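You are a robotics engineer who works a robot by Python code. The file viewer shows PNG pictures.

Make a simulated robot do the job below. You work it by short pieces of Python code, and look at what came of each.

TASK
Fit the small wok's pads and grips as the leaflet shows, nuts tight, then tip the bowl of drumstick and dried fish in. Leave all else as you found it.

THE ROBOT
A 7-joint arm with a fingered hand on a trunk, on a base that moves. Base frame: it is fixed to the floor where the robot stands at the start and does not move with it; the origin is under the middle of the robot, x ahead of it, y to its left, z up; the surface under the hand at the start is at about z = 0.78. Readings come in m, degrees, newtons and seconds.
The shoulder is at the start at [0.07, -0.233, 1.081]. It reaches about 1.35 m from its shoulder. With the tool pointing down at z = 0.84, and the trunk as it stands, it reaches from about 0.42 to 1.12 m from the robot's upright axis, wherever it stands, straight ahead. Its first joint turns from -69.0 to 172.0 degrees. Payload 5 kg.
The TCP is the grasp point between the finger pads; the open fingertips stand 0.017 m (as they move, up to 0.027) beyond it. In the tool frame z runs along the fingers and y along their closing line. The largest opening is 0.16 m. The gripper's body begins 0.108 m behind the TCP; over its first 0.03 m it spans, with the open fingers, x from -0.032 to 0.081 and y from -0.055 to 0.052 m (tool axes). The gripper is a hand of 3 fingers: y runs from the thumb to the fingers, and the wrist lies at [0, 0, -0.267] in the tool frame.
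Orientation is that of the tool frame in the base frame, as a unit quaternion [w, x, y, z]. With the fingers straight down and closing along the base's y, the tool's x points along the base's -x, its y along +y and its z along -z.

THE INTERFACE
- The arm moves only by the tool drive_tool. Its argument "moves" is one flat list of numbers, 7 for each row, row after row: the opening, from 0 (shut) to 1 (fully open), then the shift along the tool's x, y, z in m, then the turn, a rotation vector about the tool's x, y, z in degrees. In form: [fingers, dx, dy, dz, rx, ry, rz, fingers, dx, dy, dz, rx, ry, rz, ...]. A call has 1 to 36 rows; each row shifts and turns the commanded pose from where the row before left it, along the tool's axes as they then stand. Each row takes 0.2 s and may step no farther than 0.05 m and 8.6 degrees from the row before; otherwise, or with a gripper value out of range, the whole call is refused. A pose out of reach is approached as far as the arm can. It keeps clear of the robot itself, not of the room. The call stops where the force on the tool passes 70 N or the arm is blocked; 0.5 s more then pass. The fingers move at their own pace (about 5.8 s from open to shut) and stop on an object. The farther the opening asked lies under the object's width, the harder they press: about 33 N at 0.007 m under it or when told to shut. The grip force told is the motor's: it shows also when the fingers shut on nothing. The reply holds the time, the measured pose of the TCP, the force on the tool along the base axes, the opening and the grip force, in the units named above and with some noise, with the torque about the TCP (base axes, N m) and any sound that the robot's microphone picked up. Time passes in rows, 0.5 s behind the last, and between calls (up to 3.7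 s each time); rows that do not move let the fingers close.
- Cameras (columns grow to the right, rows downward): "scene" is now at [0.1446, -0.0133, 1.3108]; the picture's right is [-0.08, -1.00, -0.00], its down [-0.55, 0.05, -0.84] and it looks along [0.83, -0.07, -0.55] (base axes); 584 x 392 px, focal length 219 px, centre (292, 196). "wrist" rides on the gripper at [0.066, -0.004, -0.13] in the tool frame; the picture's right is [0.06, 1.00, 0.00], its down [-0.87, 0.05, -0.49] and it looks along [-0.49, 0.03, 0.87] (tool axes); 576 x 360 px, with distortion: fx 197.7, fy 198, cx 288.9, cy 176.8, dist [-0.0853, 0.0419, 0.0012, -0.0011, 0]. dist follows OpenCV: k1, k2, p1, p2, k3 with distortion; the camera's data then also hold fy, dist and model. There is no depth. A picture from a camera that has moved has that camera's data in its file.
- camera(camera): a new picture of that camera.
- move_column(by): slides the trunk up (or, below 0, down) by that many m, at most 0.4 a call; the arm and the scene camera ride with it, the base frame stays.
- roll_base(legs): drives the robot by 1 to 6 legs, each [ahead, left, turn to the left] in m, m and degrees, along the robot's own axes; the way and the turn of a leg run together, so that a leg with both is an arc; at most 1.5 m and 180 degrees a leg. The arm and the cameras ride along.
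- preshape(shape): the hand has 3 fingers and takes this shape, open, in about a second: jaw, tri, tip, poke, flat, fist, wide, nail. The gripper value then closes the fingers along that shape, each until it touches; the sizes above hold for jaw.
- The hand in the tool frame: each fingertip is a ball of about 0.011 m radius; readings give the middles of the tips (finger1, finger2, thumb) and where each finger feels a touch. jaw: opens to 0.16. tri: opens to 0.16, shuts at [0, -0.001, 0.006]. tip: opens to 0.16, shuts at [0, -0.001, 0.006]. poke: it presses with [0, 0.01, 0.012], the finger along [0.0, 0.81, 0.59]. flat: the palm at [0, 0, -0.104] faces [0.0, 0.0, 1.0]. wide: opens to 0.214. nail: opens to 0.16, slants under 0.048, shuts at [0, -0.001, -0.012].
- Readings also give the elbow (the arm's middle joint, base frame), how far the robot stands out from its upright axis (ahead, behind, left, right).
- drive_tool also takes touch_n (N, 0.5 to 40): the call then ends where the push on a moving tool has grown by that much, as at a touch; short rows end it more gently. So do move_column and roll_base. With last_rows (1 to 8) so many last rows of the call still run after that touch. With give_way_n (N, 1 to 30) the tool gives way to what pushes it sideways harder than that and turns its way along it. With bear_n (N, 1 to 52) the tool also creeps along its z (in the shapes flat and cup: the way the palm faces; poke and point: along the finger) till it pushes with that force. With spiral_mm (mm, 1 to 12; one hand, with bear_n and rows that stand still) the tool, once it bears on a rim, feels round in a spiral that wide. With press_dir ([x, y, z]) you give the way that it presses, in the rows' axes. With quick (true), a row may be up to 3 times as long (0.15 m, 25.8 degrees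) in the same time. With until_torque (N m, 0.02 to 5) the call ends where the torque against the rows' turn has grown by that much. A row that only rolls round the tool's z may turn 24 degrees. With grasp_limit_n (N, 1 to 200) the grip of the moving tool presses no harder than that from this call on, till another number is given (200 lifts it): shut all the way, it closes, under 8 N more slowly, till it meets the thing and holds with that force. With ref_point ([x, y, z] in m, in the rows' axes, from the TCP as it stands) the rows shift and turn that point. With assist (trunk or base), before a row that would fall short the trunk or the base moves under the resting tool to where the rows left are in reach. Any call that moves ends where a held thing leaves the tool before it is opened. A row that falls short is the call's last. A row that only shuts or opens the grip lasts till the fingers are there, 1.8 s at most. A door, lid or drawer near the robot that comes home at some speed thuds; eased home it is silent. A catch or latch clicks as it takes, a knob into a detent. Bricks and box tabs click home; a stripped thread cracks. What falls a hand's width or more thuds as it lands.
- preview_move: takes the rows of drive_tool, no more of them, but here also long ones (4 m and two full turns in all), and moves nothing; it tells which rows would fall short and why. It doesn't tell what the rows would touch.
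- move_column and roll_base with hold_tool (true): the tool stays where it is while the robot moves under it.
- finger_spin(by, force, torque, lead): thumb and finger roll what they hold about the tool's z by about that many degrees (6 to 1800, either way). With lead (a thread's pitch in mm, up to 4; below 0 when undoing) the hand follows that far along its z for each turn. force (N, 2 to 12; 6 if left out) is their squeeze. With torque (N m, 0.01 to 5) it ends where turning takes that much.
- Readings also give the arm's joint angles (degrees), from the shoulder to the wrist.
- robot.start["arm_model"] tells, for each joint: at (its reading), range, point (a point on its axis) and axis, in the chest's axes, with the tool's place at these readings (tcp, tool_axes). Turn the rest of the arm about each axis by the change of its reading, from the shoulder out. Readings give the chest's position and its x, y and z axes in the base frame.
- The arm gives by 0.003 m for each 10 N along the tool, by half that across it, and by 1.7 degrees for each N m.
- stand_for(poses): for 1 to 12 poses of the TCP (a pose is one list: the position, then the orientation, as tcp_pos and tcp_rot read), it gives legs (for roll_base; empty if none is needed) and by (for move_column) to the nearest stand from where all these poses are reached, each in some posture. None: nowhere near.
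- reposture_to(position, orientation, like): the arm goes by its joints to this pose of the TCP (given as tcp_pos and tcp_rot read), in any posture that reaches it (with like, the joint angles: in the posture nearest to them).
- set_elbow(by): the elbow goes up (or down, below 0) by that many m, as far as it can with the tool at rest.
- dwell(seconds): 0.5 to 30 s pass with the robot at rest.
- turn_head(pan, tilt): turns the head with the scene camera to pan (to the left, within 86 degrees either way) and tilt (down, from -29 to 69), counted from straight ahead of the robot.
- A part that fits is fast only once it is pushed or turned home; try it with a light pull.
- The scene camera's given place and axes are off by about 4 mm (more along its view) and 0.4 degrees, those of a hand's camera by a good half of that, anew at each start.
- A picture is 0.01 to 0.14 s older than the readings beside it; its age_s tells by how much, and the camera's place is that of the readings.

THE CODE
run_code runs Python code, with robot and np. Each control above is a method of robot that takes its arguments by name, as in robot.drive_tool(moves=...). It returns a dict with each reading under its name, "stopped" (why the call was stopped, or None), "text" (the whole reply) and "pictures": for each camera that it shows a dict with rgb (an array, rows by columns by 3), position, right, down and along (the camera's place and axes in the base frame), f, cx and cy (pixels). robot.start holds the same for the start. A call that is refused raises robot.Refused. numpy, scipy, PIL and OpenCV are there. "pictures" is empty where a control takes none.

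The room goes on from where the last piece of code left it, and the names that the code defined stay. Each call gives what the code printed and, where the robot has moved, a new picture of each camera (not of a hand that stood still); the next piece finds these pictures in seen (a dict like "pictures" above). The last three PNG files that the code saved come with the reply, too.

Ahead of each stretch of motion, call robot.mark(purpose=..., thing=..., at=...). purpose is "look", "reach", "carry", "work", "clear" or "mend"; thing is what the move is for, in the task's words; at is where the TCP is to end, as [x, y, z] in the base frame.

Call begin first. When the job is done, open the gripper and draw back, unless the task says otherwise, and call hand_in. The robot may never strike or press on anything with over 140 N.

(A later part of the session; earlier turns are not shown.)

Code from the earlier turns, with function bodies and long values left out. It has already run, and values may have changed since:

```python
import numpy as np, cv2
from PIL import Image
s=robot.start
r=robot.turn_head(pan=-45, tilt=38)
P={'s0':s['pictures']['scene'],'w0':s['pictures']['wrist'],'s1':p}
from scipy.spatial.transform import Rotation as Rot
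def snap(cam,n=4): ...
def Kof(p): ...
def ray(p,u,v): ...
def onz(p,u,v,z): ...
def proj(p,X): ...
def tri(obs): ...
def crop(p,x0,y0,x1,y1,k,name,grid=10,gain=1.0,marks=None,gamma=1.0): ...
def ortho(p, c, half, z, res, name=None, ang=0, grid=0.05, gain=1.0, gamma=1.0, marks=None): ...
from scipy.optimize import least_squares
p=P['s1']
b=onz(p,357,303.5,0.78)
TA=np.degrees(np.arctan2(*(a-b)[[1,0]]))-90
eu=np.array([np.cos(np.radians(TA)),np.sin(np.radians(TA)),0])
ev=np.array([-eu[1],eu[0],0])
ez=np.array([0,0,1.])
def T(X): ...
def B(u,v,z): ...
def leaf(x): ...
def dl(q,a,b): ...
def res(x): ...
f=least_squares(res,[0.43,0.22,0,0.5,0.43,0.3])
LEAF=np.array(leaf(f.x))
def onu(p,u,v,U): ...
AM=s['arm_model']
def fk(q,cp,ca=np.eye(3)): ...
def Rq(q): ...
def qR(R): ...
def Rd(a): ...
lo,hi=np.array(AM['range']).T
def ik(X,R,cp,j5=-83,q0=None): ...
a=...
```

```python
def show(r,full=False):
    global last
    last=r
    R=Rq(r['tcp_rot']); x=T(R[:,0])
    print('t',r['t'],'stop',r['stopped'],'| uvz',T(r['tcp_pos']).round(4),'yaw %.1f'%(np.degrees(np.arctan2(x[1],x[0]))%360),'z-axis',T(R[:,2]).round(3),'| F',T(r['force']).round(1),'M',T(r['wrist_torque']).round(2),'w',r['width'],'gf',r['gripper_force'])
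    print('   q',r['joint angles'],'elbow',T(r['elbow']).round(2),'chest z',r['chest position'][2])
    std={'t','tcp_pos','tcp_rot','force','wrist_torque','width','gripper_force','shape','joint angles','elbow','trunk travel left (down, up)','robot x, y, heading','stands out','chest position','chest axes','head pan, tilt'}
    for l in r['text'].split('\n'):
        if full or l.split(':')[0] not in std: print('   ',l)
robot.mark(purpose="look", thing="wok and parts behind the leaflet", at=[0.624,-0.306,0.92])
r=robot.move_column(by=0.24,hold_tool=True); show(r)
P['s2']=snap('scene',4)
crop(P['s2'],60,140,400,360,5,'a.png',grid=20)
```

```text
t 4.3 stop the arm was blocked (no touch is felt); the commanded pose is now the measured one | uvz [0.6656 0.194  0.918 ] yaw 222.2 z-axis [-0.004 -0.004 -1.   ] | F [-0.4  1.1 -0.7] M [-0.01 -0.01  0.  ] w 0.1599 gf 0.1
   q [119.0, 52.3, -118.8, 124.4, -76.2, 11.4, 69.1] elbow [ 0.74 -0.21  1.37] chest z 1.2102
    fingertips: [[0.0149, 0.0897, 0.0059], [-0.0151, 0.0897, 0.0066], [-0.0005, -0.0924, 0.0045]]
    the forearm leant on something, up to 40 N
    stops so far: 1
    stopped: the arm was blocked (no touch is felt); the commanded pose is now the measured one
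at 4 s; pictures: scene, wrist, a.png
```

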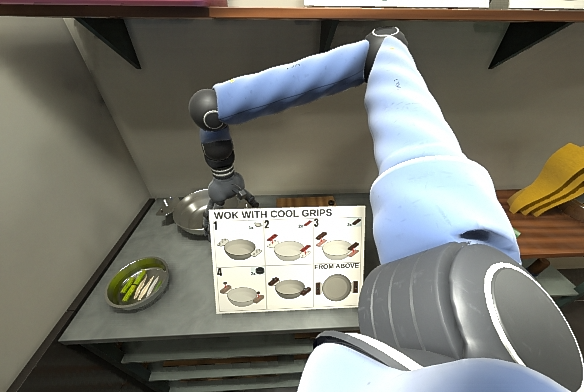

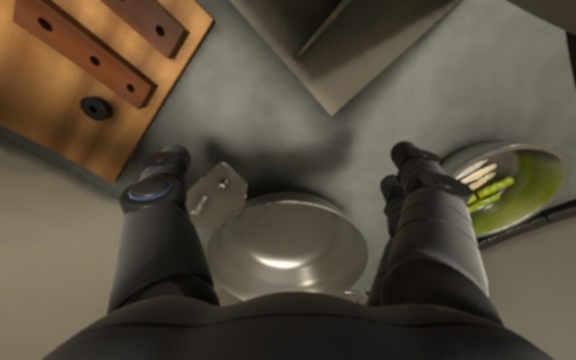

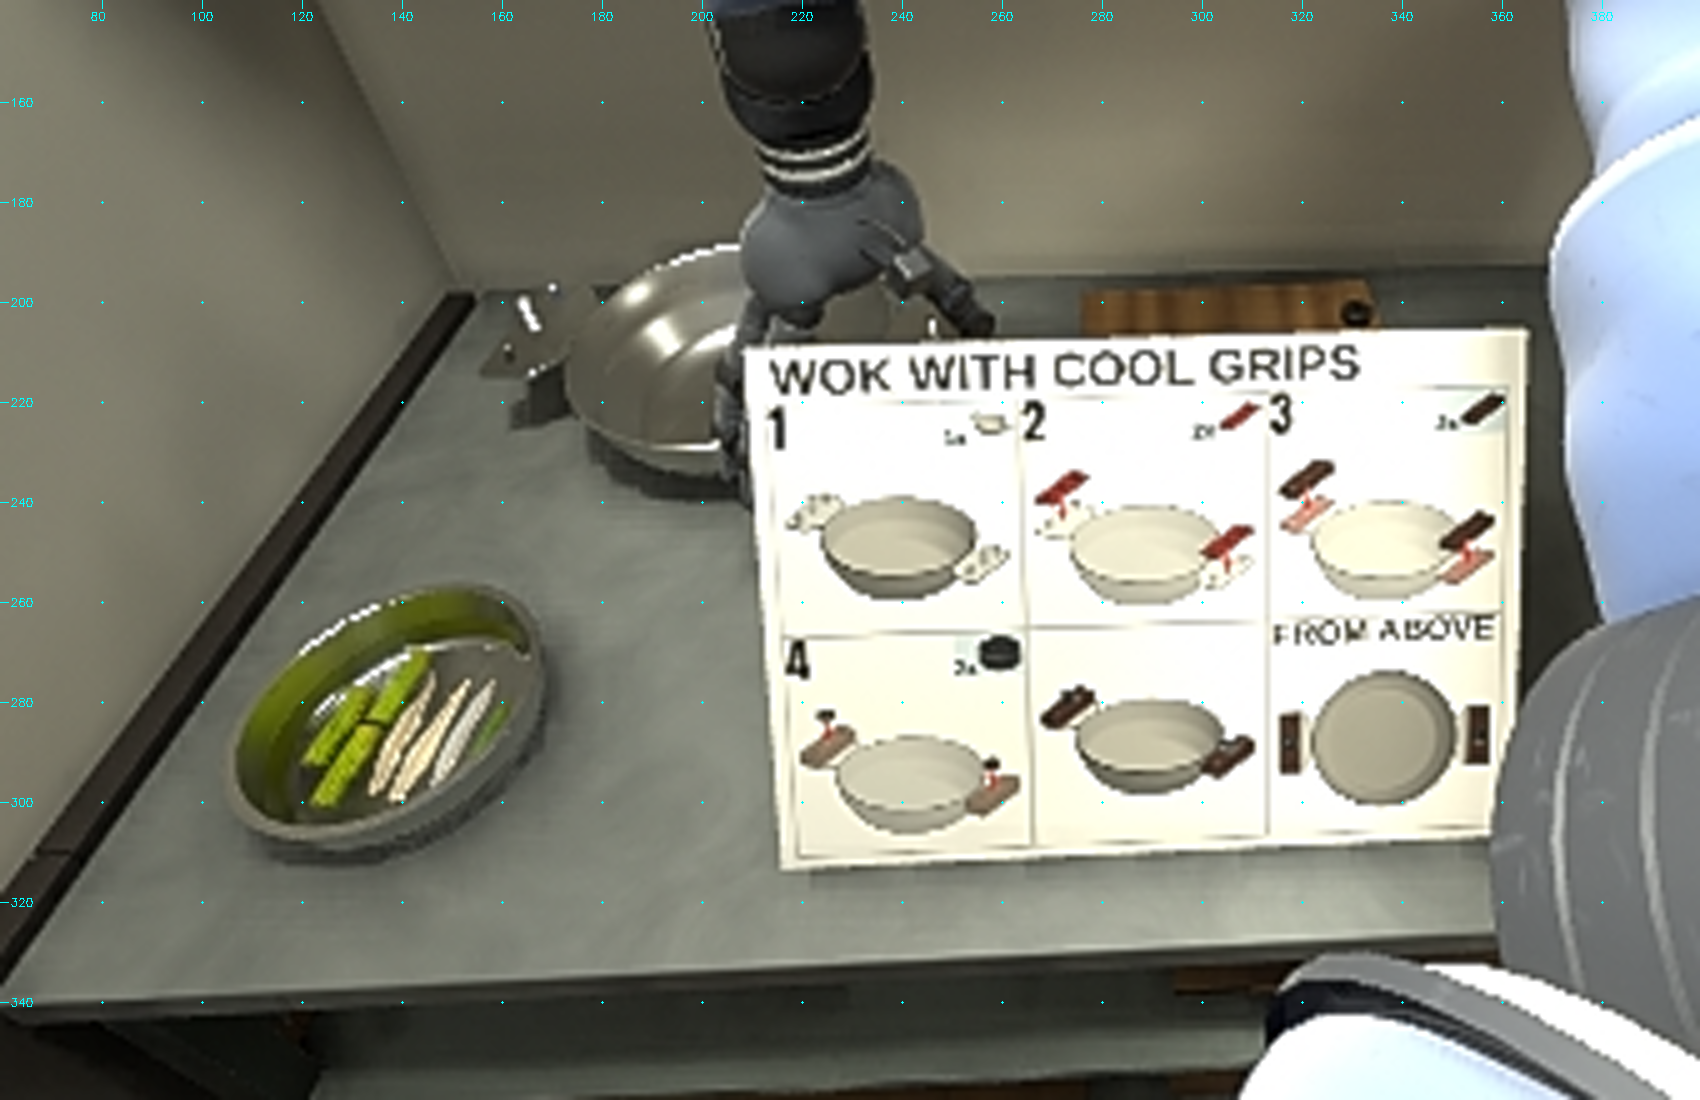

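```python
p=P['s2']
print(T(p['position']))
crop(p,0,0,300,130,5,'a.png',grid=20,gamma=0.6)
crop(p,284,0,584,130,5,'b.png',grid=20,gamma=0.6)
print(T(fk(r['joint angles'],r['chest position'],r['chest axes'])[2]))
for a in [[(P['s0'],350,52),(P['s1'],121,17),(p,138,68)],[(P['s1'],513,21),(p,490,68)]]:
    X,e=tri(a);print(T(X),e)
```

```text
[0.1327 0.0288 1.4337]
[[ 0.1515 -0.0608  1.2107]
 [ 0.2109 -0.1257  1.2107]
 [ 0.3674 -0.1632  1.2607]
 [ 0.7422 -0.2146  1.3739]
 [ 0.6444  0.1892  1.2804]
 [ 0.6618  0.1956  1.188 ]
 [ 0.6617  0.1954  1.133 ]]
[0.999  0.5061 1.3158] [array([ 0. , -1.2]), array([-0.6,  1.2]), array([1.1, 0.2])]
[ 0.9946 -0.7151  1.3088] [array([-0.2, -0. ]), array([ 0.2, -0. ])]
at 4 s; pictures: a.png, b.png
```

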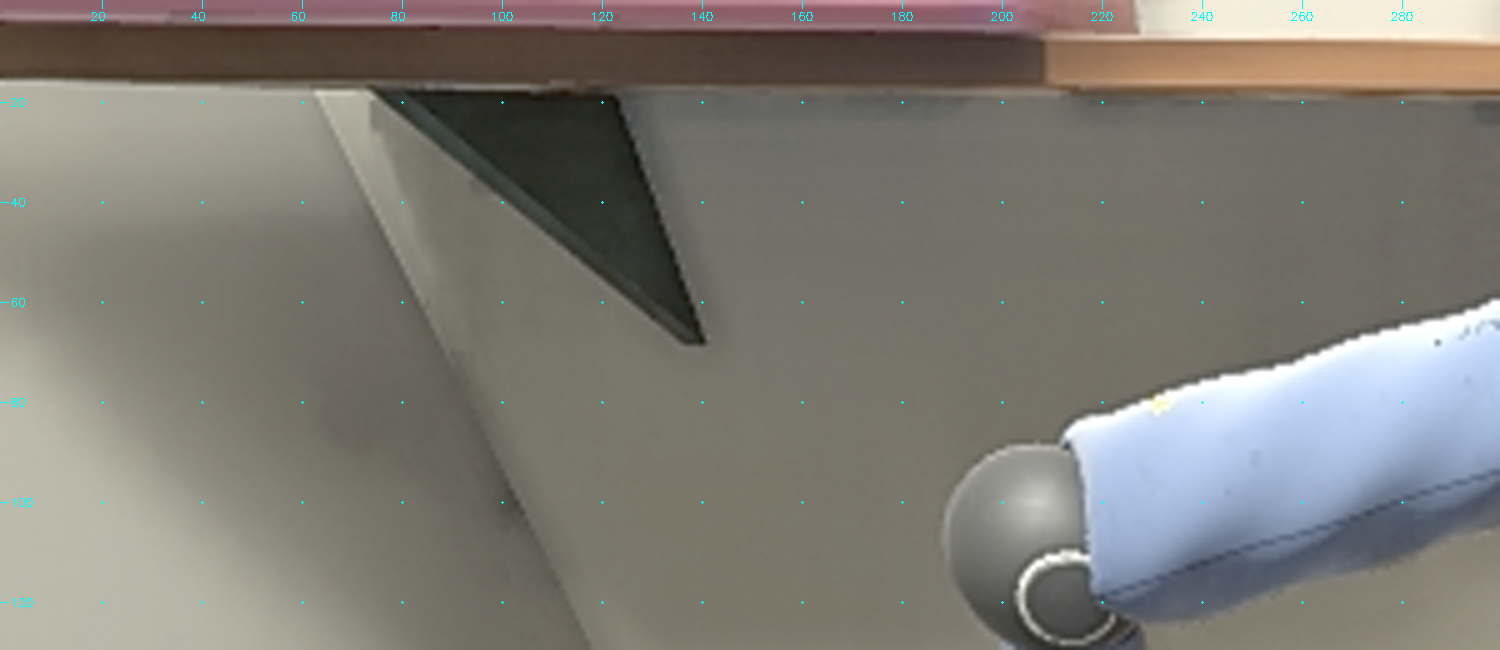

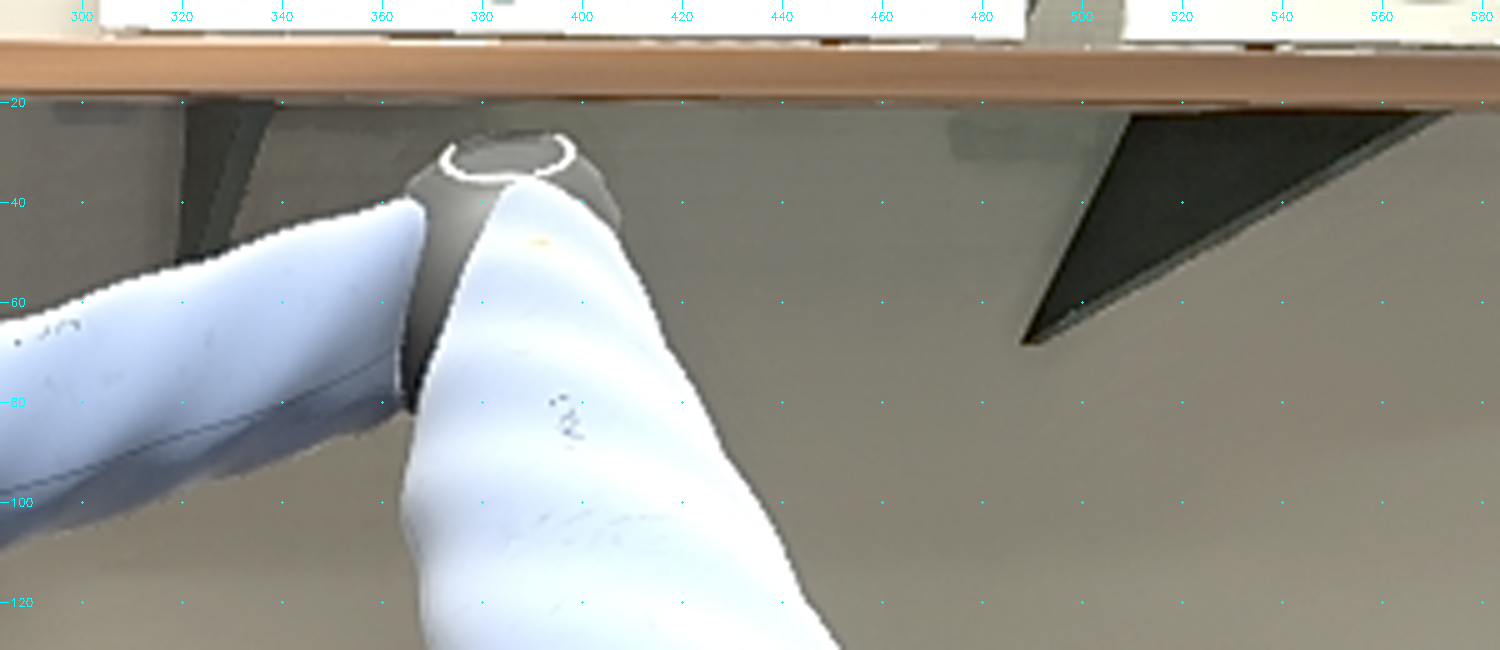

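```python
robot.mark(purpose="mend", thing="elbow clear of the wall shelf", at=list(map(float,r['tcp_pos'])))
r=robot.set_elbow(by=-0.045); show(r)
robot.mark(purpose="look", thing="floor beside the table", at=list(map(float,r['tcp_pos'])))
r=robot.turn_head(pan=45,tilt=64); show(r)
P['s3']=snap('scene',2)
ortho(P['s3'],[0.1,0.2],0.9,0.0,0.002,'a.png',ang=TA,grid=0.1,gamma=0.6,marks=[B(-0.05+0.3*np.cos(a),0.26+0.3*np.sin(a),0) for a in np.linspace(0,6.28,30)])
```

```text
t 5.3 stop None | uvz [0.6661 0.1938 0.9183] yaw 222.2 z-axis [-0.004 -0.004 -1.   ] | F [-0.3  0.4  0. ] M [ 0.01 -0.   -0.02] w 0.1599 gf 0.0
   q [111.2, 54.3, -108.1, 124.0, -82.9, 9.8, 68.4] elbow [ 0.75 -0.22  1.33] chest z 1.21
    fingertips: [[0.0149, 0.0897, 0.0059], [-0.0151, 0.0897, 0.0066], [-0.0005, -0.0924, 0.0045]]
    stops so far: 1
t 7.4 stop None | uvz [0.666  0.1939 0.9184] yaw 222.2 z-axis [-0.004 -0.004 -1.   ] | F [-0.1  0.1  0.2] M [ 0.01 -0.01 -0.01] w 0.1599 gf 0.0
   q [111.2, 54.3, -108.1, 123.9, -82.8, 9.8, 68.4] elbow [ 0.75 -0.22  1.33] chest z 1.2101
    fingertips: [[0.0149, 0.0897, 0.0059], [-0.0151, 0.0897, 0.0066], [-0.0005, -0.0924, 0.0045]]
    stops so far: 1
at 7 s; pictures: scene, wrist, a.png
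```

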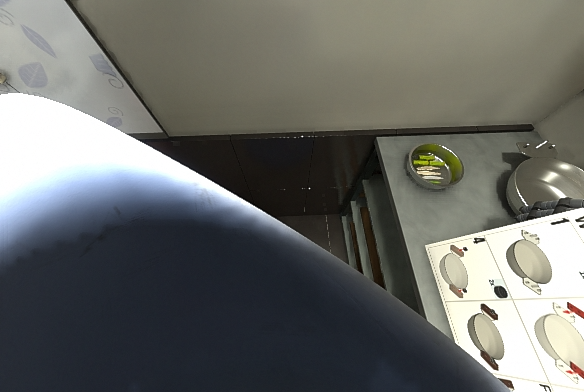

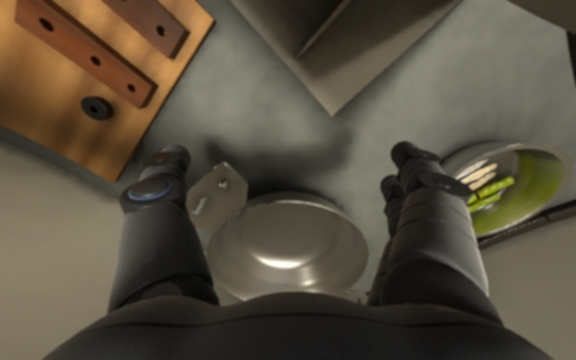

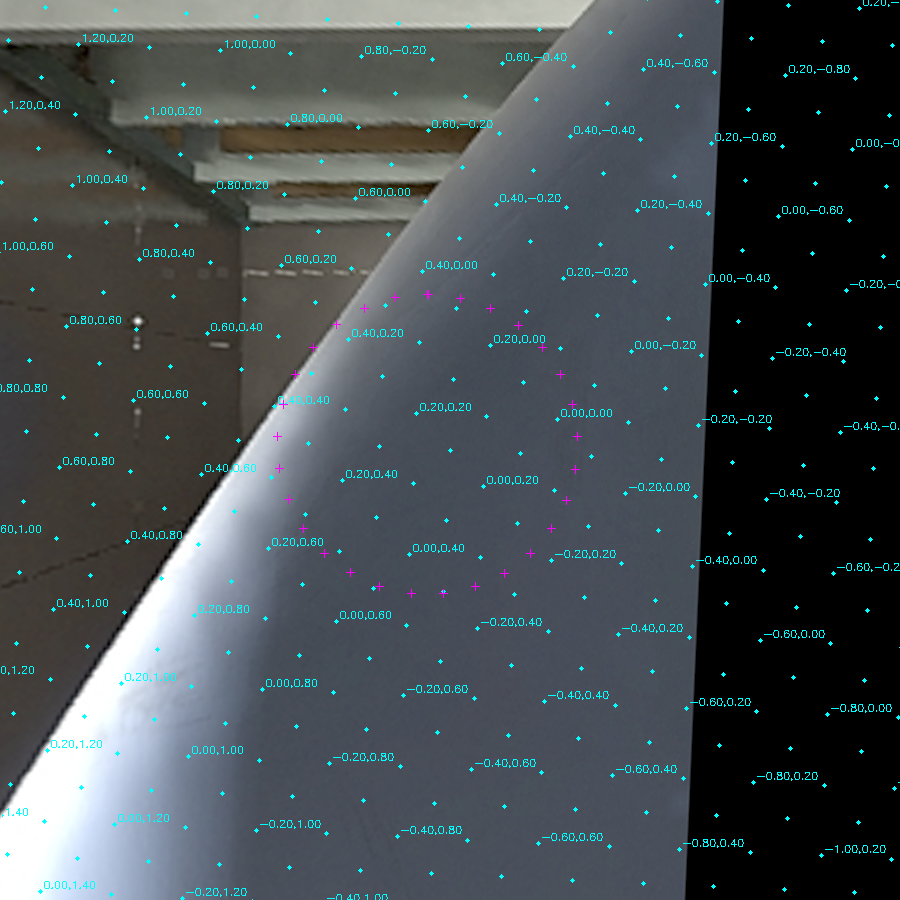

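```python
def Rz(a): return Rot.from_euler('z',a,degrees=True).as_matrix()
def dik(q,X,R,cp,ca=np.eye(3),it=6):
    q=np.array(q,float)
    for _ in range(it):
        x,Rr,_p=fk(q,cp,ca); e=np.r_[X-x,Rot.from_matrix(R@Rr.T).as_rotvec()]
        J=np.zeros((6,7))
        for i in range(7):
            d=q.copy();d[i]+=0.01;x2,R2,_p=fk(d,cp,ca);J[:,i]=np.r_[x2-x,Rot.from_matrix(R2@Rr.T).as_rotvec()]/0.01
        dq=np.linalg.pinv(J)@e
        bad=((q+dq)<lo)|((q+dq)>hi)
        if bad.any():
            fix=np.clip(q+dq,lo,hi)-q; J2=J.copy();J2[:,bad]=0; dq=np.linalg.pinv(J2)@(e-J[:,bad]@fix[bad]); dq[bad]=fix[bad]
        q=np.clip(q+dq,lo,hi)
    return q
q=np.array(s['joint angles']);cp0=np.array(s['chest position']);X0,R0,_=fk(q,cp0)
for t in np.linspace(0,1,14): q=dik(q,X0,R0,cp0+[0,0,0.13*t])
print(q.round(1))
def simbase(leg,q,cp0):
    X0,R0,_=fk(q,cp0);pos=np.zeros(3);n=12
    for i in range(n):
        pos=pos+Rz(leg[2]*(i+.5)/n)@np.array([leg[0],leg[1],0])/n;h=leg[2]*(i+1)/n
        q=dik(q,X0,R0,cp0+pos,Rz(h).T)
        if i%2: print(T(pos).round(3),round(h),q.round(),T(fk(q,cp0+pos,Rz(h).T)[2][3]).round(3))
    return q,cp0+pos,Rz(h).T
th=-32;D=B(-0.05,0.23,0);l=Rz(-th/2)@D/np.sinc(th/360);leg=[float(l[0]),float(l[1]),th];print(leg)
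q,cp,ca=simbase(leg,np.array(r['joint angles']),np.array(r['chest position']))
Xp,ap=B(.667,.196,.92),222
for nm,X,a in [('board',B(.78,-.12,.90),270),('boardlow',B(.7,-.14,.8),270),('nut',B(.9,-.17,.8),270),('near',B(.8,.18,.89),180),('far',B(.8,.5,.85),180),('farhi',B(.8,.5,.92),180),('bowl',B(.5,.45,.82),180)]:
    for t in np.linspace(0,1,10): q=dik(q,Xp+(X-Xp)*t,Rd(ap+(a-ap)*t),cp,ca)
    Xp,ap=X,a;pts=fk(q,cp,ca)[2];print(nm,q.round(),'elbow',T(pts[3]).round(2),'w',T(pts[4]).round(2))
crop(P['s3'],390,120,584,240,8,'a.png',gain=1.3)
```

```text
[ 119.4   52.2 -118.9  124.5  -76.2   11.4   69.2]
[0.058418870196554194, 0.2311926583715987, -32]
[-0.017  0.036  0.   ] -5 [ 111.   51. -108.  122.  -82.   10.   64.] [ 0.717 -0.225  1.338]
[-0.031  0.073  0.   ] -11 [ 110.   49. -108.  120.  -81.   10.   59.] [ 0.683 -0.228  1.342]
[-0.041  0.111  0.   ] -16 [ 110.   46. -108.  118.  -81.   11.   55.] [ 0.65  -0.228  1.346]
[-0.048  0.151  0.   ] -21 [ 109.   43. -107.  117.  -80.   11.   51.] [ 0.618 -0.225  1.349]
[-0.051  0.19   0.   ] -27 [ 109.   40. -107.  115.  -80.   11.   47.] [ 0.587 -0.22   1.353]
[-0.05  0.23  0.  ] -32 [ 109.   38. -107.  114.  -79.   11.   43.] [ 0.558 -0.214  1.356]
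board [ 113.   58. -119.   97.  -80.   11.  -42.] elbow [ 0.45 -0.38  1.33] w [ 0.77 -0.11  1.26]
boardlow [ 108.   65. -122.  108.  -73.    3.  -39.] elbow [ 0.41 -0.43  1.28] w [ 0.7  -0.14  1.16]
nut [ 103.   50. -123.   73.  -71.   15.  -56.] elbow [ 0.51 -0.31  1.28] w [ 0.89 -0.15  1.16]
near [ 101.   35. -103.   92.  -83.    9.   67.] elbow [ 0.58 -0.19  1.3 ] w [0.79 0.19 1.25]
far [  96.    4. -103.   66.  -81.   11.   73.] elbow [0.62 0.12 1.27] w [0.78 0.51 1.21]
farhi [ 101.    4. -102.   67.  -84.   15.   73.] elbow [0.61 0.12 1.31] w [0.78 0.51 1.28]
bowl [ 93.  11. -98. 113. -82.   0. 113.] elbow [0.63 0.05 1.24] w [0.5  0.45 1.18]
at 7 s; pictures: a.png
```

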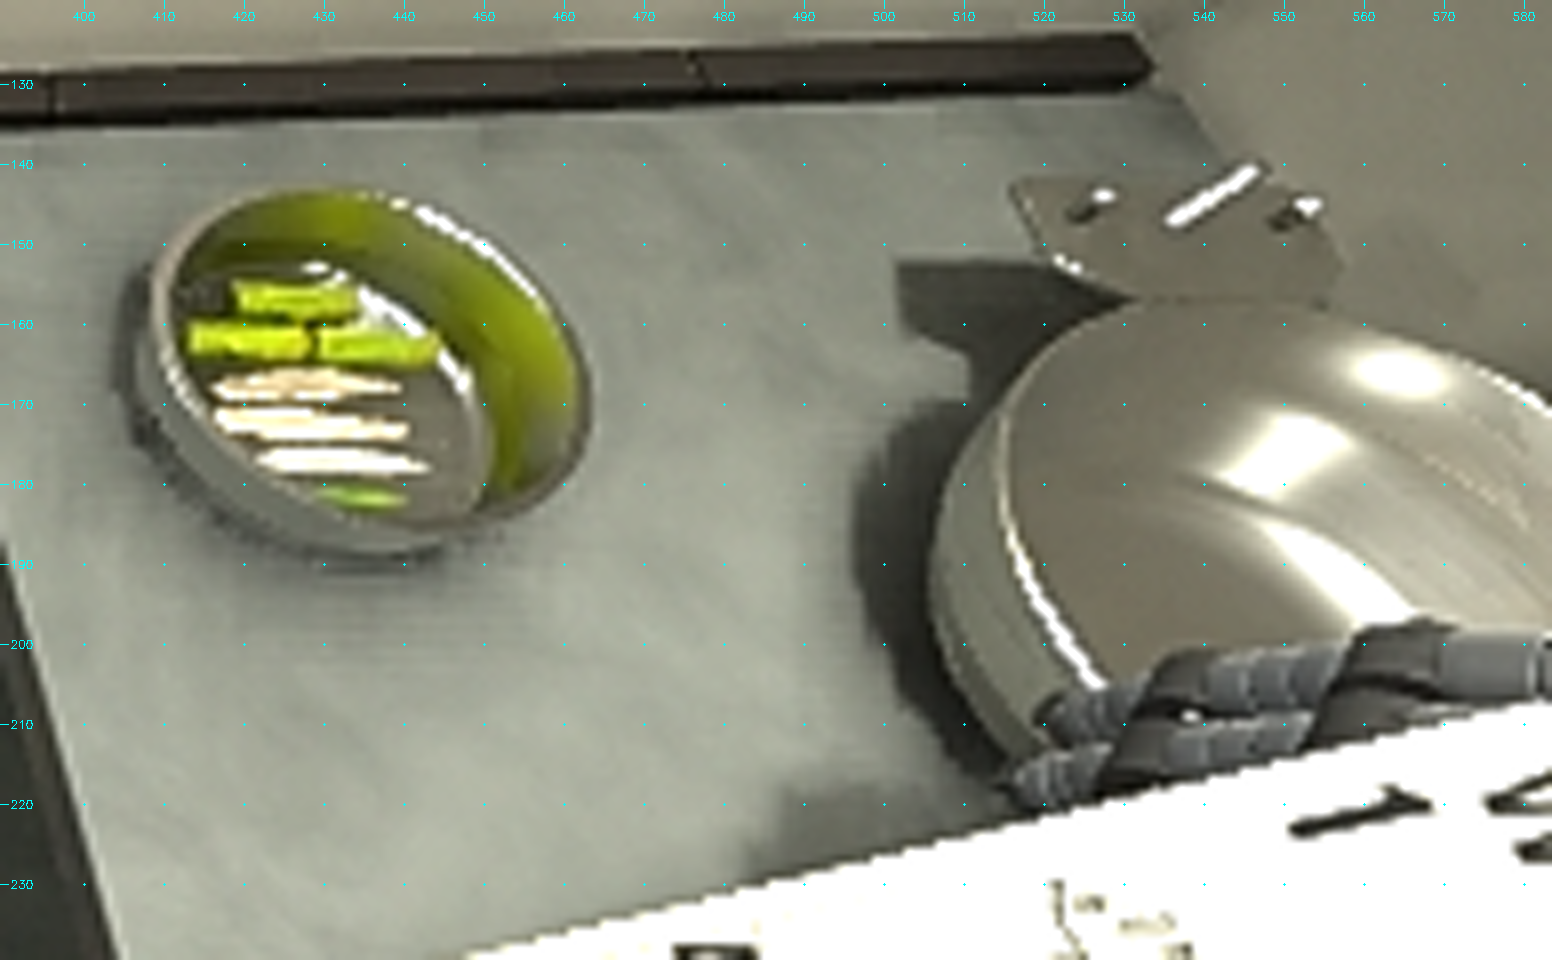

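```python
robot.mark(purpose="mend", thing="stand where the elbow stays clear of the wall shelf", at=list(map(float,r['tcp_pos'])))
r=robot.roll_base(legs=[leg],hold_tool=True); show(r); print(r['robot x, y, heading'],T(r['chest position']))
robot.mark(purpose="look", thing="small wok", at=list(map(float,r['tcp_pos'])))
r=robot.turn_head(pan=-8,tilt=36); show(r)
P['s4']=snap('scene',4); P['w4']=snap('wrist',4)
crop(P['s4'],140,140,440,340,5,'a.png',grid=20)
```

```text
t 12.6 stop None | uvz [0.6679 0.1871 0.9181] yaw 221.8 z-axis [-0.007 -0.001 -1.   ] | F [ 0.4  0.8 -0.8] M [-0.01 -0.01  0.  ] w 0.1599 gf 0.0
   q [108.6, 37.3, -106.8, 113.5, -79.6, 11.4, 43.3] elbow [ 0.56 -0.22  1.35] chest z 1.2114
    fingertips: [[0.0149, 0.0897, 0.0059], [-0.0151, 0.0897, 0.0066], [-0.0005, -0.0924, 0.0045]]
    stops so far: 1
[0.1191, 0.1983, -32.1] [-0.0416  0.2238  1.2114]
t 14.2 stop None | uvz [0.6679 0.1869 0.9181] yaw 221.8 z-axis [-0.007 -0.001 -1.   ] | F [-0.2  0.4  0. ] M [ 0.01 -0.02 -0.01] w 0.1599 gf 0.1
   q [108.6, 37.3, -106.8, 113.5, -79.6, 11.4, 43.4] elbow [ 0.56 -0.22  1.35] chest z 1.2114
    fingertips: [[0.0149, 0.0897, 0.0059], [-0.0151, 0.0897, 0.0066], [-0.0005, -0.0924, 0.0045]]
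    stops so far: 1
at 14 s; pictures: scene, wrist, a.png
```

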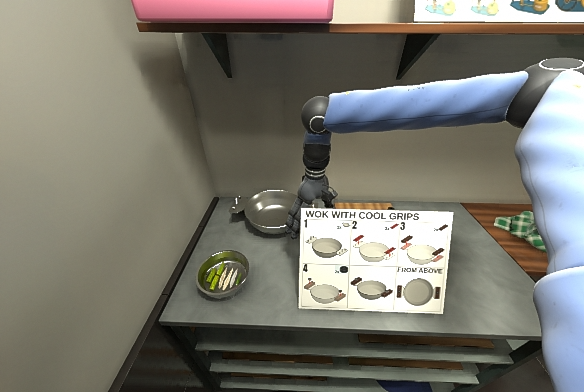

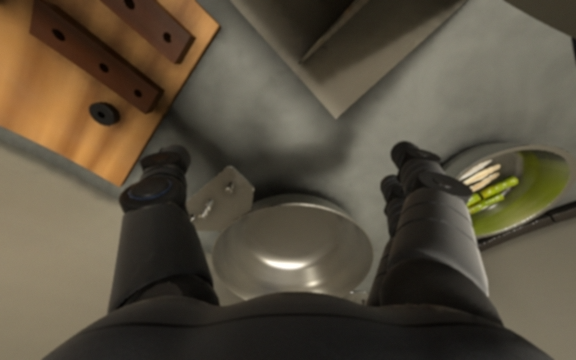

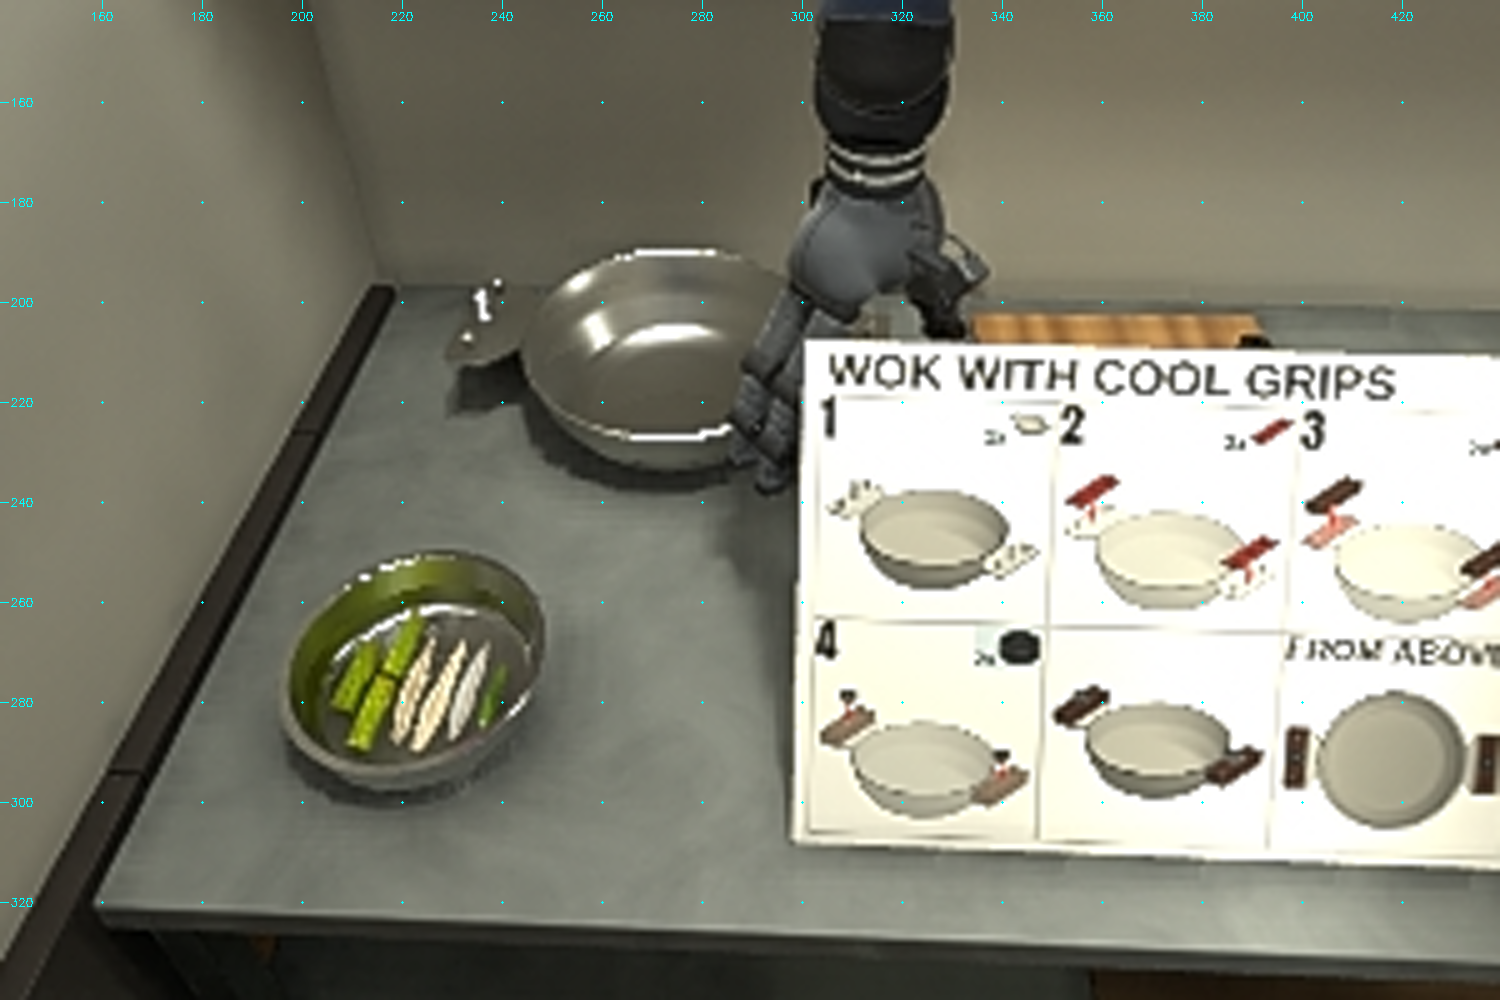

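```python
from scipy.interpolate import PchipInterpolator
def pose(r=None):
    r=r or last; return np.array(r['tcp_pos'],float),Rq(r['tcp_rot'])
def rows_from(Xs,Rs,gs):
    rows=[]
    for i in range(1,len(Xs)):
        rows+=[float(np.clip(gs[i],0,1))]+list(map(float,Rs[i-1].T@(Xs[i]-Xs[i-1])))+list(map(float,Rot.from_matrix(Rs[i-1].T@Rs[i]).as_rotvec(degrees=True)))
    return rows
def plan(wps,g,step=0.04,rstep=7.5,start=None,nmin=2):
    X0,R0=start or pose()
    Xs=[X0]+[np.array(w[0],float) for w in wps]; Rs=[R0]+[w[1] for w in wps]
    rv=[np.zeros(3)]
    for R in Rs[1:]:
        v=Rot.from_matrix(R@R0.T).as_rotvec(); n=np.linalg.norm(v)
        if n>1e-6:
            v2=v-v/n*2*np.pi
            if np.linalg.norm(v2-rv[-1])<np.linalg.norm(v-rv[-1]): v=v2
        rv.append(v)
    seg=[max(np.linalg.norm(Xs[i+1]-Xs[i])/step,np.degrees(np.linalg.norm(rv[i+1]-rv[i]))/rstep,1e-3) for i in range(len(wps))]
    S=np.r_[0,np.cumsum(np.array(seg)**0.75)]
    fx=PchipInterpolator(S,T(np.array(Xs))); fr=PchipInterpolator(S,np.array(rv))
    for n in range(nmin,200):
        t=(np.arange(n)+.5)/n; w=np.minimum(1,np.minimum(t,1-t)/min(0.5,2.0/n)); ss=np.r_[0,np.cumsum(w)]/w.sum()*S[-1]
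        X=np.array([B(*x) for x in fx(ss)]); R=[Rot.from_rotvec(v).as_matrix()@R0 for v in fr(ss)]
        rows=np.array(rows_from(X,R,[g]*(n+1))).reshape(-1,7)
        if np.linalg.norm(rows[:,1:4],axis=1).max()<=step and np.linalg.norm(rows[:,4:],axis=1).max()<=rstep: break
    return rows,X,R
def simarm(X,R,every=3):
    q=np.array(last['joint angles'],float);cp,ca=last['chest position'],last['chest axes']
    for i in range(len(X)):
        q=dik(q,X[i],R[i],cp,ca,3); x,_r,pts=fk(q,cp,ca)
        if i%every==0 or i==len(X)-1: print(i,T(X[i]).round(3),q.round(),'el',T(pts[3]).round(2),'w5',T(pts[4]).round(2),'w6',T(pts[5]).round(2),'err',round(np.linalg.norm(x-X[i]),3))
def go(wps,g,step=0.04,rstep=7.5,hold=0,nmin=2,**kw):
    rows,X,R=plan(wps,g,step,rstep,nmin=nmin)
    if hold: rows=np.vstack([rows]+[[g,0,0,0,0,0,0]]*hold)
    assert len(rows)<=36,len(rows)
    r=robot.drive_tool(moves=[float(x) for x in rows.ravel()],**kw); show(r); return r
def mark(purpose,thing,X): robot.mark(purpose=purpose,thing=thing,at=[round(float(x),4) for x in X])
X=B(0.775,-0.10,0.905)
mark('reach','first pad',X)
r=go([(B(0.75,0.08,0.915),Rd(248)),(X,Rd(270))],0.5)
P['w5']=snap('wrist',6)
crop(P['w5'],0,0,576,360,3,'a.png',grid=20,gamma=0.8)
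ortho(P['w5'],B(0.79,-0.05,0),0.18,0.795,0.0003,'b.png',ang=TA,grid=0,gamma=0.8)
```

```text
t 17.4 stop None | uvz [ 0.7756 -0.0974  0.9064] yaw 270.1 z-axis [ 0.003 -0.003 -1.   ] | F [-0.3  0.2  0.5] M [-0.02  0.02  0.03] w 0.0799 gf 0.0
   q [122.7, 52.9, -131.9, 100.8, -72.0, 15.4, -36.6] elbow [ 0.45 -0.36  1.39] chest z 1.2116
    fingertips: [[0.0153, 0.05, 0.0061], [-0.0143, 0.0493, 0.0063], [0.0002, -0.0521, 0.0049]]
    joints allow a turn about the tool's z of: [210.0, -130.0]
    stops so far: 1
at 17 s; pictures: scene, wrist, a.png, b.png
```

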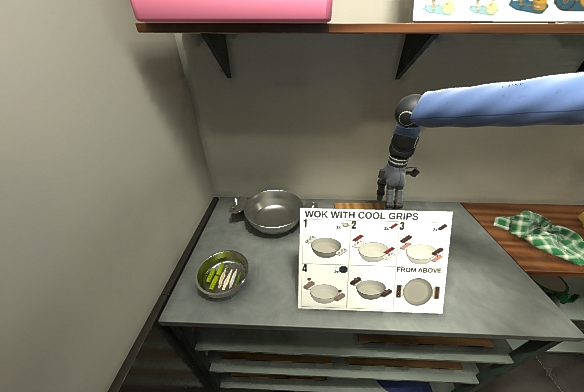

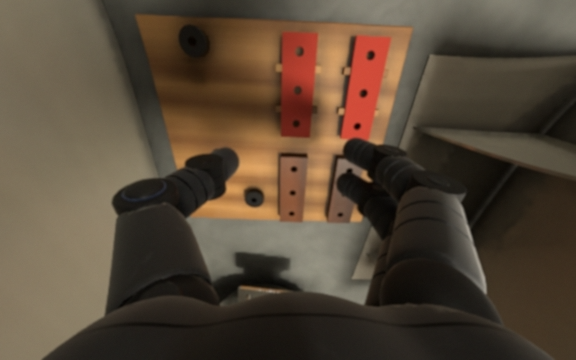

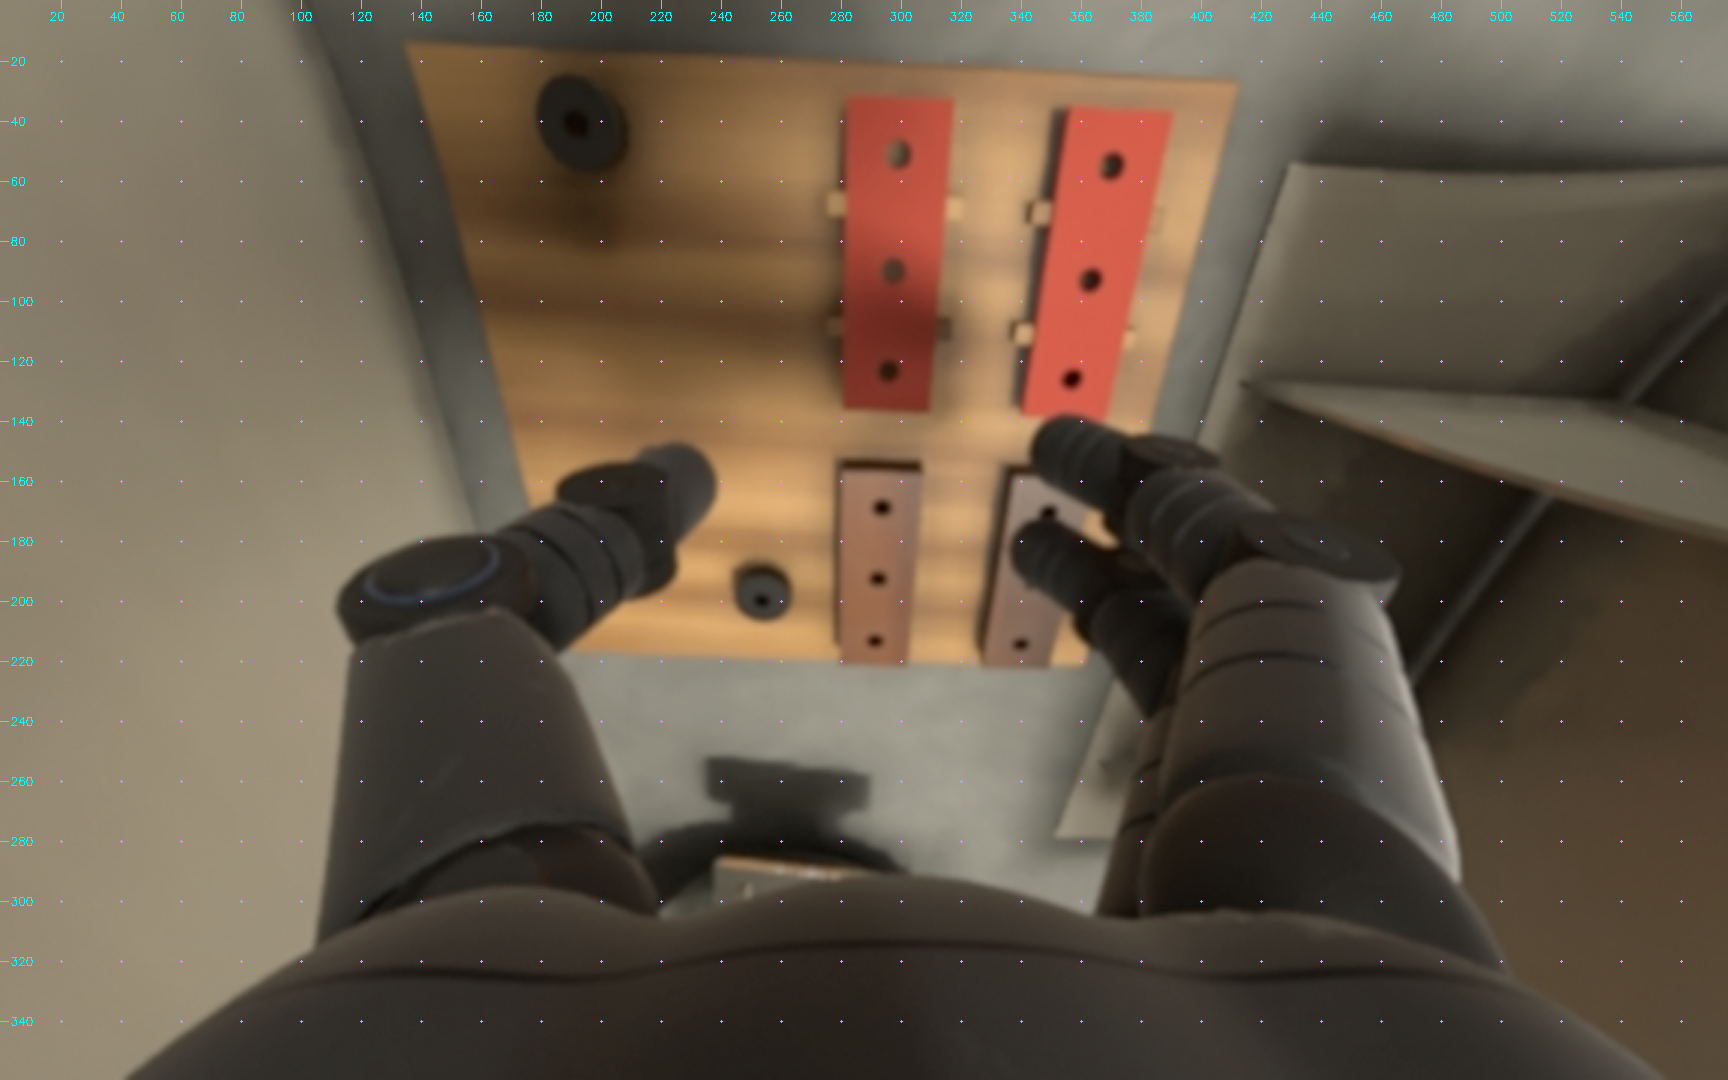

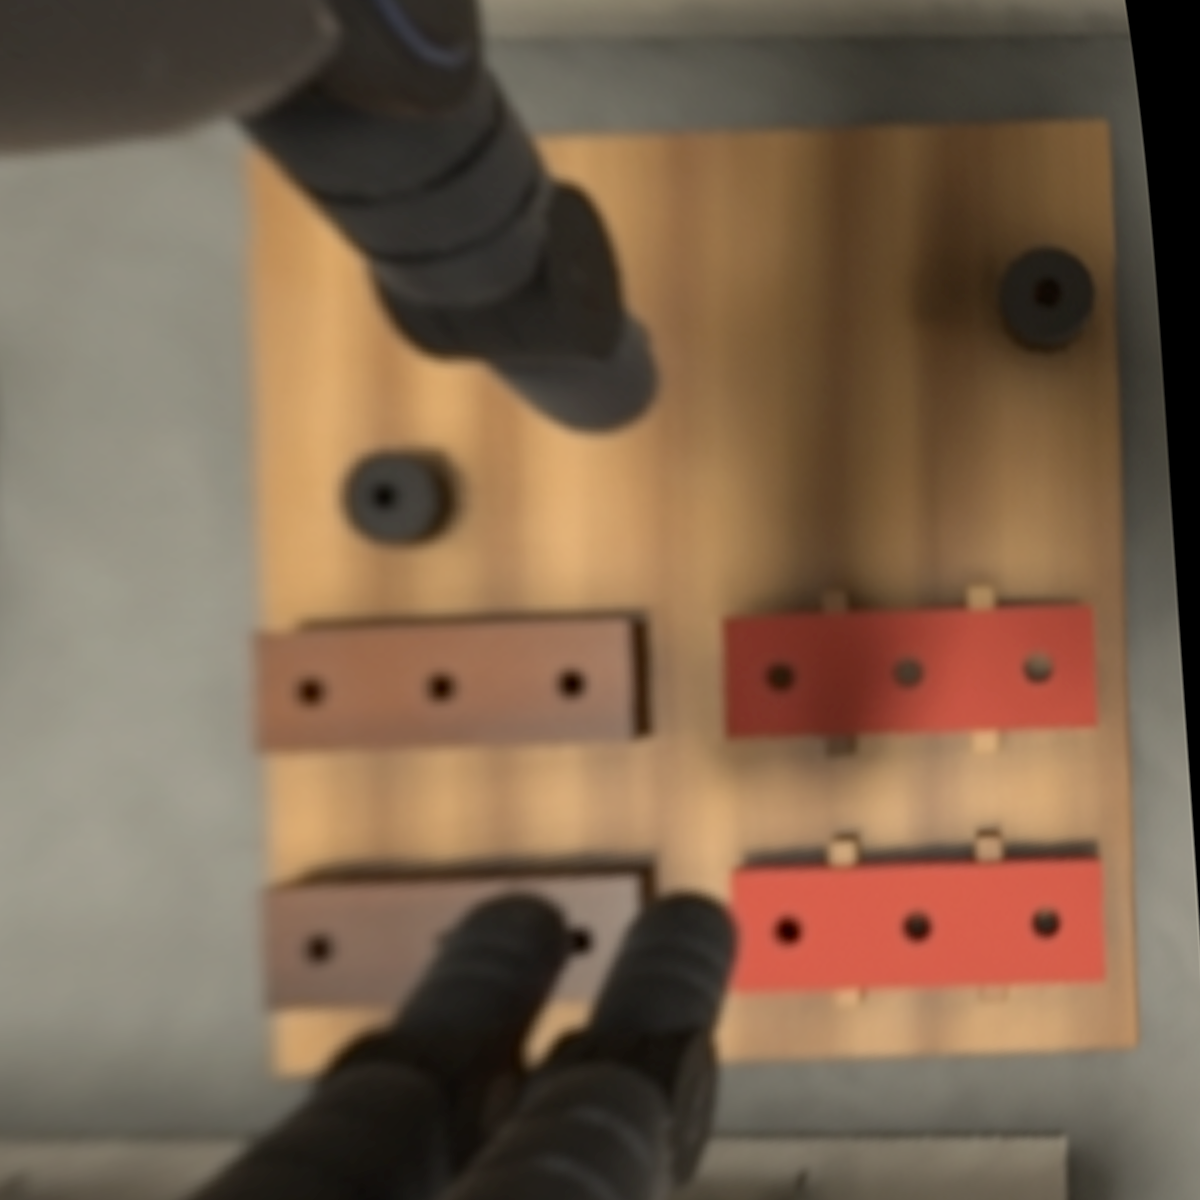

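```python
def blob(p,u,v,rad=5,ch=0,sign=-1,frac=0.35):
    a=p['rgb'].astype(float); a=a[...,ch] if isinstance(ch,int) else a@np.array(ch,float)
    for _ in range(3):
        x0,y0=int(round(u)),int(round(v)); R=int(rad)+2
        Y,X=np.mgrid[y0-R:y0+R+1,x0-R:x0+R+1]; w=a[Y,X]; d=np.hypot(X-u,Y-v)
        ring=(d>rad)&(d<rad+1.5); c=np.linalg.lstsq(np.c_[np.ones(ring.sum()),X[ring]-u,Y[ring]-v],w[ring],rcond=None)[0]
        m=sign*(w-(c[0]+c[1]*(X-u)+c[2]*(Y-v)))*(d<=rad); m=np.clip(m/m.max()-frac*0.6,0,frac)
        u,v=(m*X).sum()/m.sum(),(m*Y).sum()/m.sum()
    return (p,u,v)
w4,w5,w1=P['w4'],P['w5'],P['w1']
for nm,a,b in [('gA1',(58,35),(293.5,169)),('gA2',(103.5,67.5),(292,192.5)),('gA3',(138,93),(291.5,213)),('gB3',(167,37),(340,214)),('nut1',(101,114.5),(253.5,200))]:
    o=[blob(w4,*a,rad=8 if nm!='nut1' else 5),blob(w5,*b,rad=4.5 if nm!='nut1' else 3.5)]
    X,e=tri(o);print(nm,T(X).round(4),e)
for nm,a,b in [('c1',(220.5,26),(362,222))]:
    X,e=tri([(w4,*a),(w5,*b)]);print(nm,T(X).round(4),e)
X,e=tri([(w4,336.5,118.5),(w5,351,278.5)]);print('stand',T(X).round(4),e)
for nm,o in [('far stud top',[(P['s0'],318,175),(P['s1'],151,170.5),(P['s2'],164,199.3),(P['s3'],546.5,140.5),(P['s4'],235.5,197.5)]),
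             ('far stud base',[(P['s0'],317.3,181.3),(P['s1'],155,178.3),(P['s2'],167,205.3),(P['s3'],536,147.3),(P['s4'],237.3,203.5)]),
             ('far pin near',[(P['s0'],312,182),(P['s1'],147,181),(P['s2'],161,209),(P['s3'],527.5,144),(P['s4'],233,207)]),
             ('far pin far',[(P['s0'],323,175),(P['s1'],159,169),(P['s2'],170,197),(P['s3'],553.3,145),(P['s4'],239,196)])]:
    X,e=tri(o);print(nm,T(X).round(4),e)
print('shelf front-left', T(onz(P['s4'],138,22,1.462)), T(P['s4']['position']), T(ray(P['s4'],139,30)))
crop(w4,170,150,280,240,10,'a.png',gamma=0.8)
crop(w1,170,150,280,240,10,'b.png',gamma=0.8)
P['s5']=snap('scene',4);crop(P['s5'],220,180,340,240,12,'c.png')
```

```text
gA1 [ 0.7666 -0.0449  0.8032] [array([-0.3, -1.9]), array([-1.1,  0.5])]
gA2 [ 0.7655 -0.007   0.8032] [array([ 0.1, -1.4]), array([-0.9,  0.5])]
gA3 [0.7643 0.0309 0.8033] [array([ 0.2, -1.3]), array([-0.9,  0.5])]
gB3 [0.6899 0.0281 0.8034] [array([ 0.1, -1.7]), array([-1. ,  0.4])]
nut1 [0.8208 0.0096 0.8033] [array([ 0.3, -1.1]), array([-0.8,  0.5])]
c1 [0.6428 0.0567 0.7865] [array([ 0.3, -2.7]), array([-1.5,  0.4])]
stand [0.6171 0.2298 0.7766] [array([ 0.3, -0.8]), array([-0.5,  0.2])]
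far stud top [0.8227 0.5014 0.8871] [array([ 0. , -0.8]), array([0.8, 1. ]), array([0.8, 0.5]), array([ 0.7, -2.5]), array([0.5, 0.4])]
far stud base [0.8194 0.4989 0.8577] [array([ 0.4, -0.5]), array([0.3, 0.5]), array([0.8, 0.7]), array([ 0.8, -2.1]), array([0.2, 0.4])]
far pin near [0.7853 0.5054 0.8681] [array([ 0. , -0.6]), array([0.9, 0.8]), array([0.6, 0.8]), array([ 0.5, -2.3]), array([0.5, 0. ])]
far pin far [0.8574 0.4963 0.8716] [array([ 0.1, -0.3]), array([0.1, 1.1]), array([1. , 0.4]), array([ 0.8, -2.6]), array([ 0.6, -0. ])]
shelf front-left [0.7003 0.6    1.462 ] [0.0966 0.2353 1.4375] [0.8534 0.521  0.0147]
at 17 s; pictures: a.png, b.png, c.png
```

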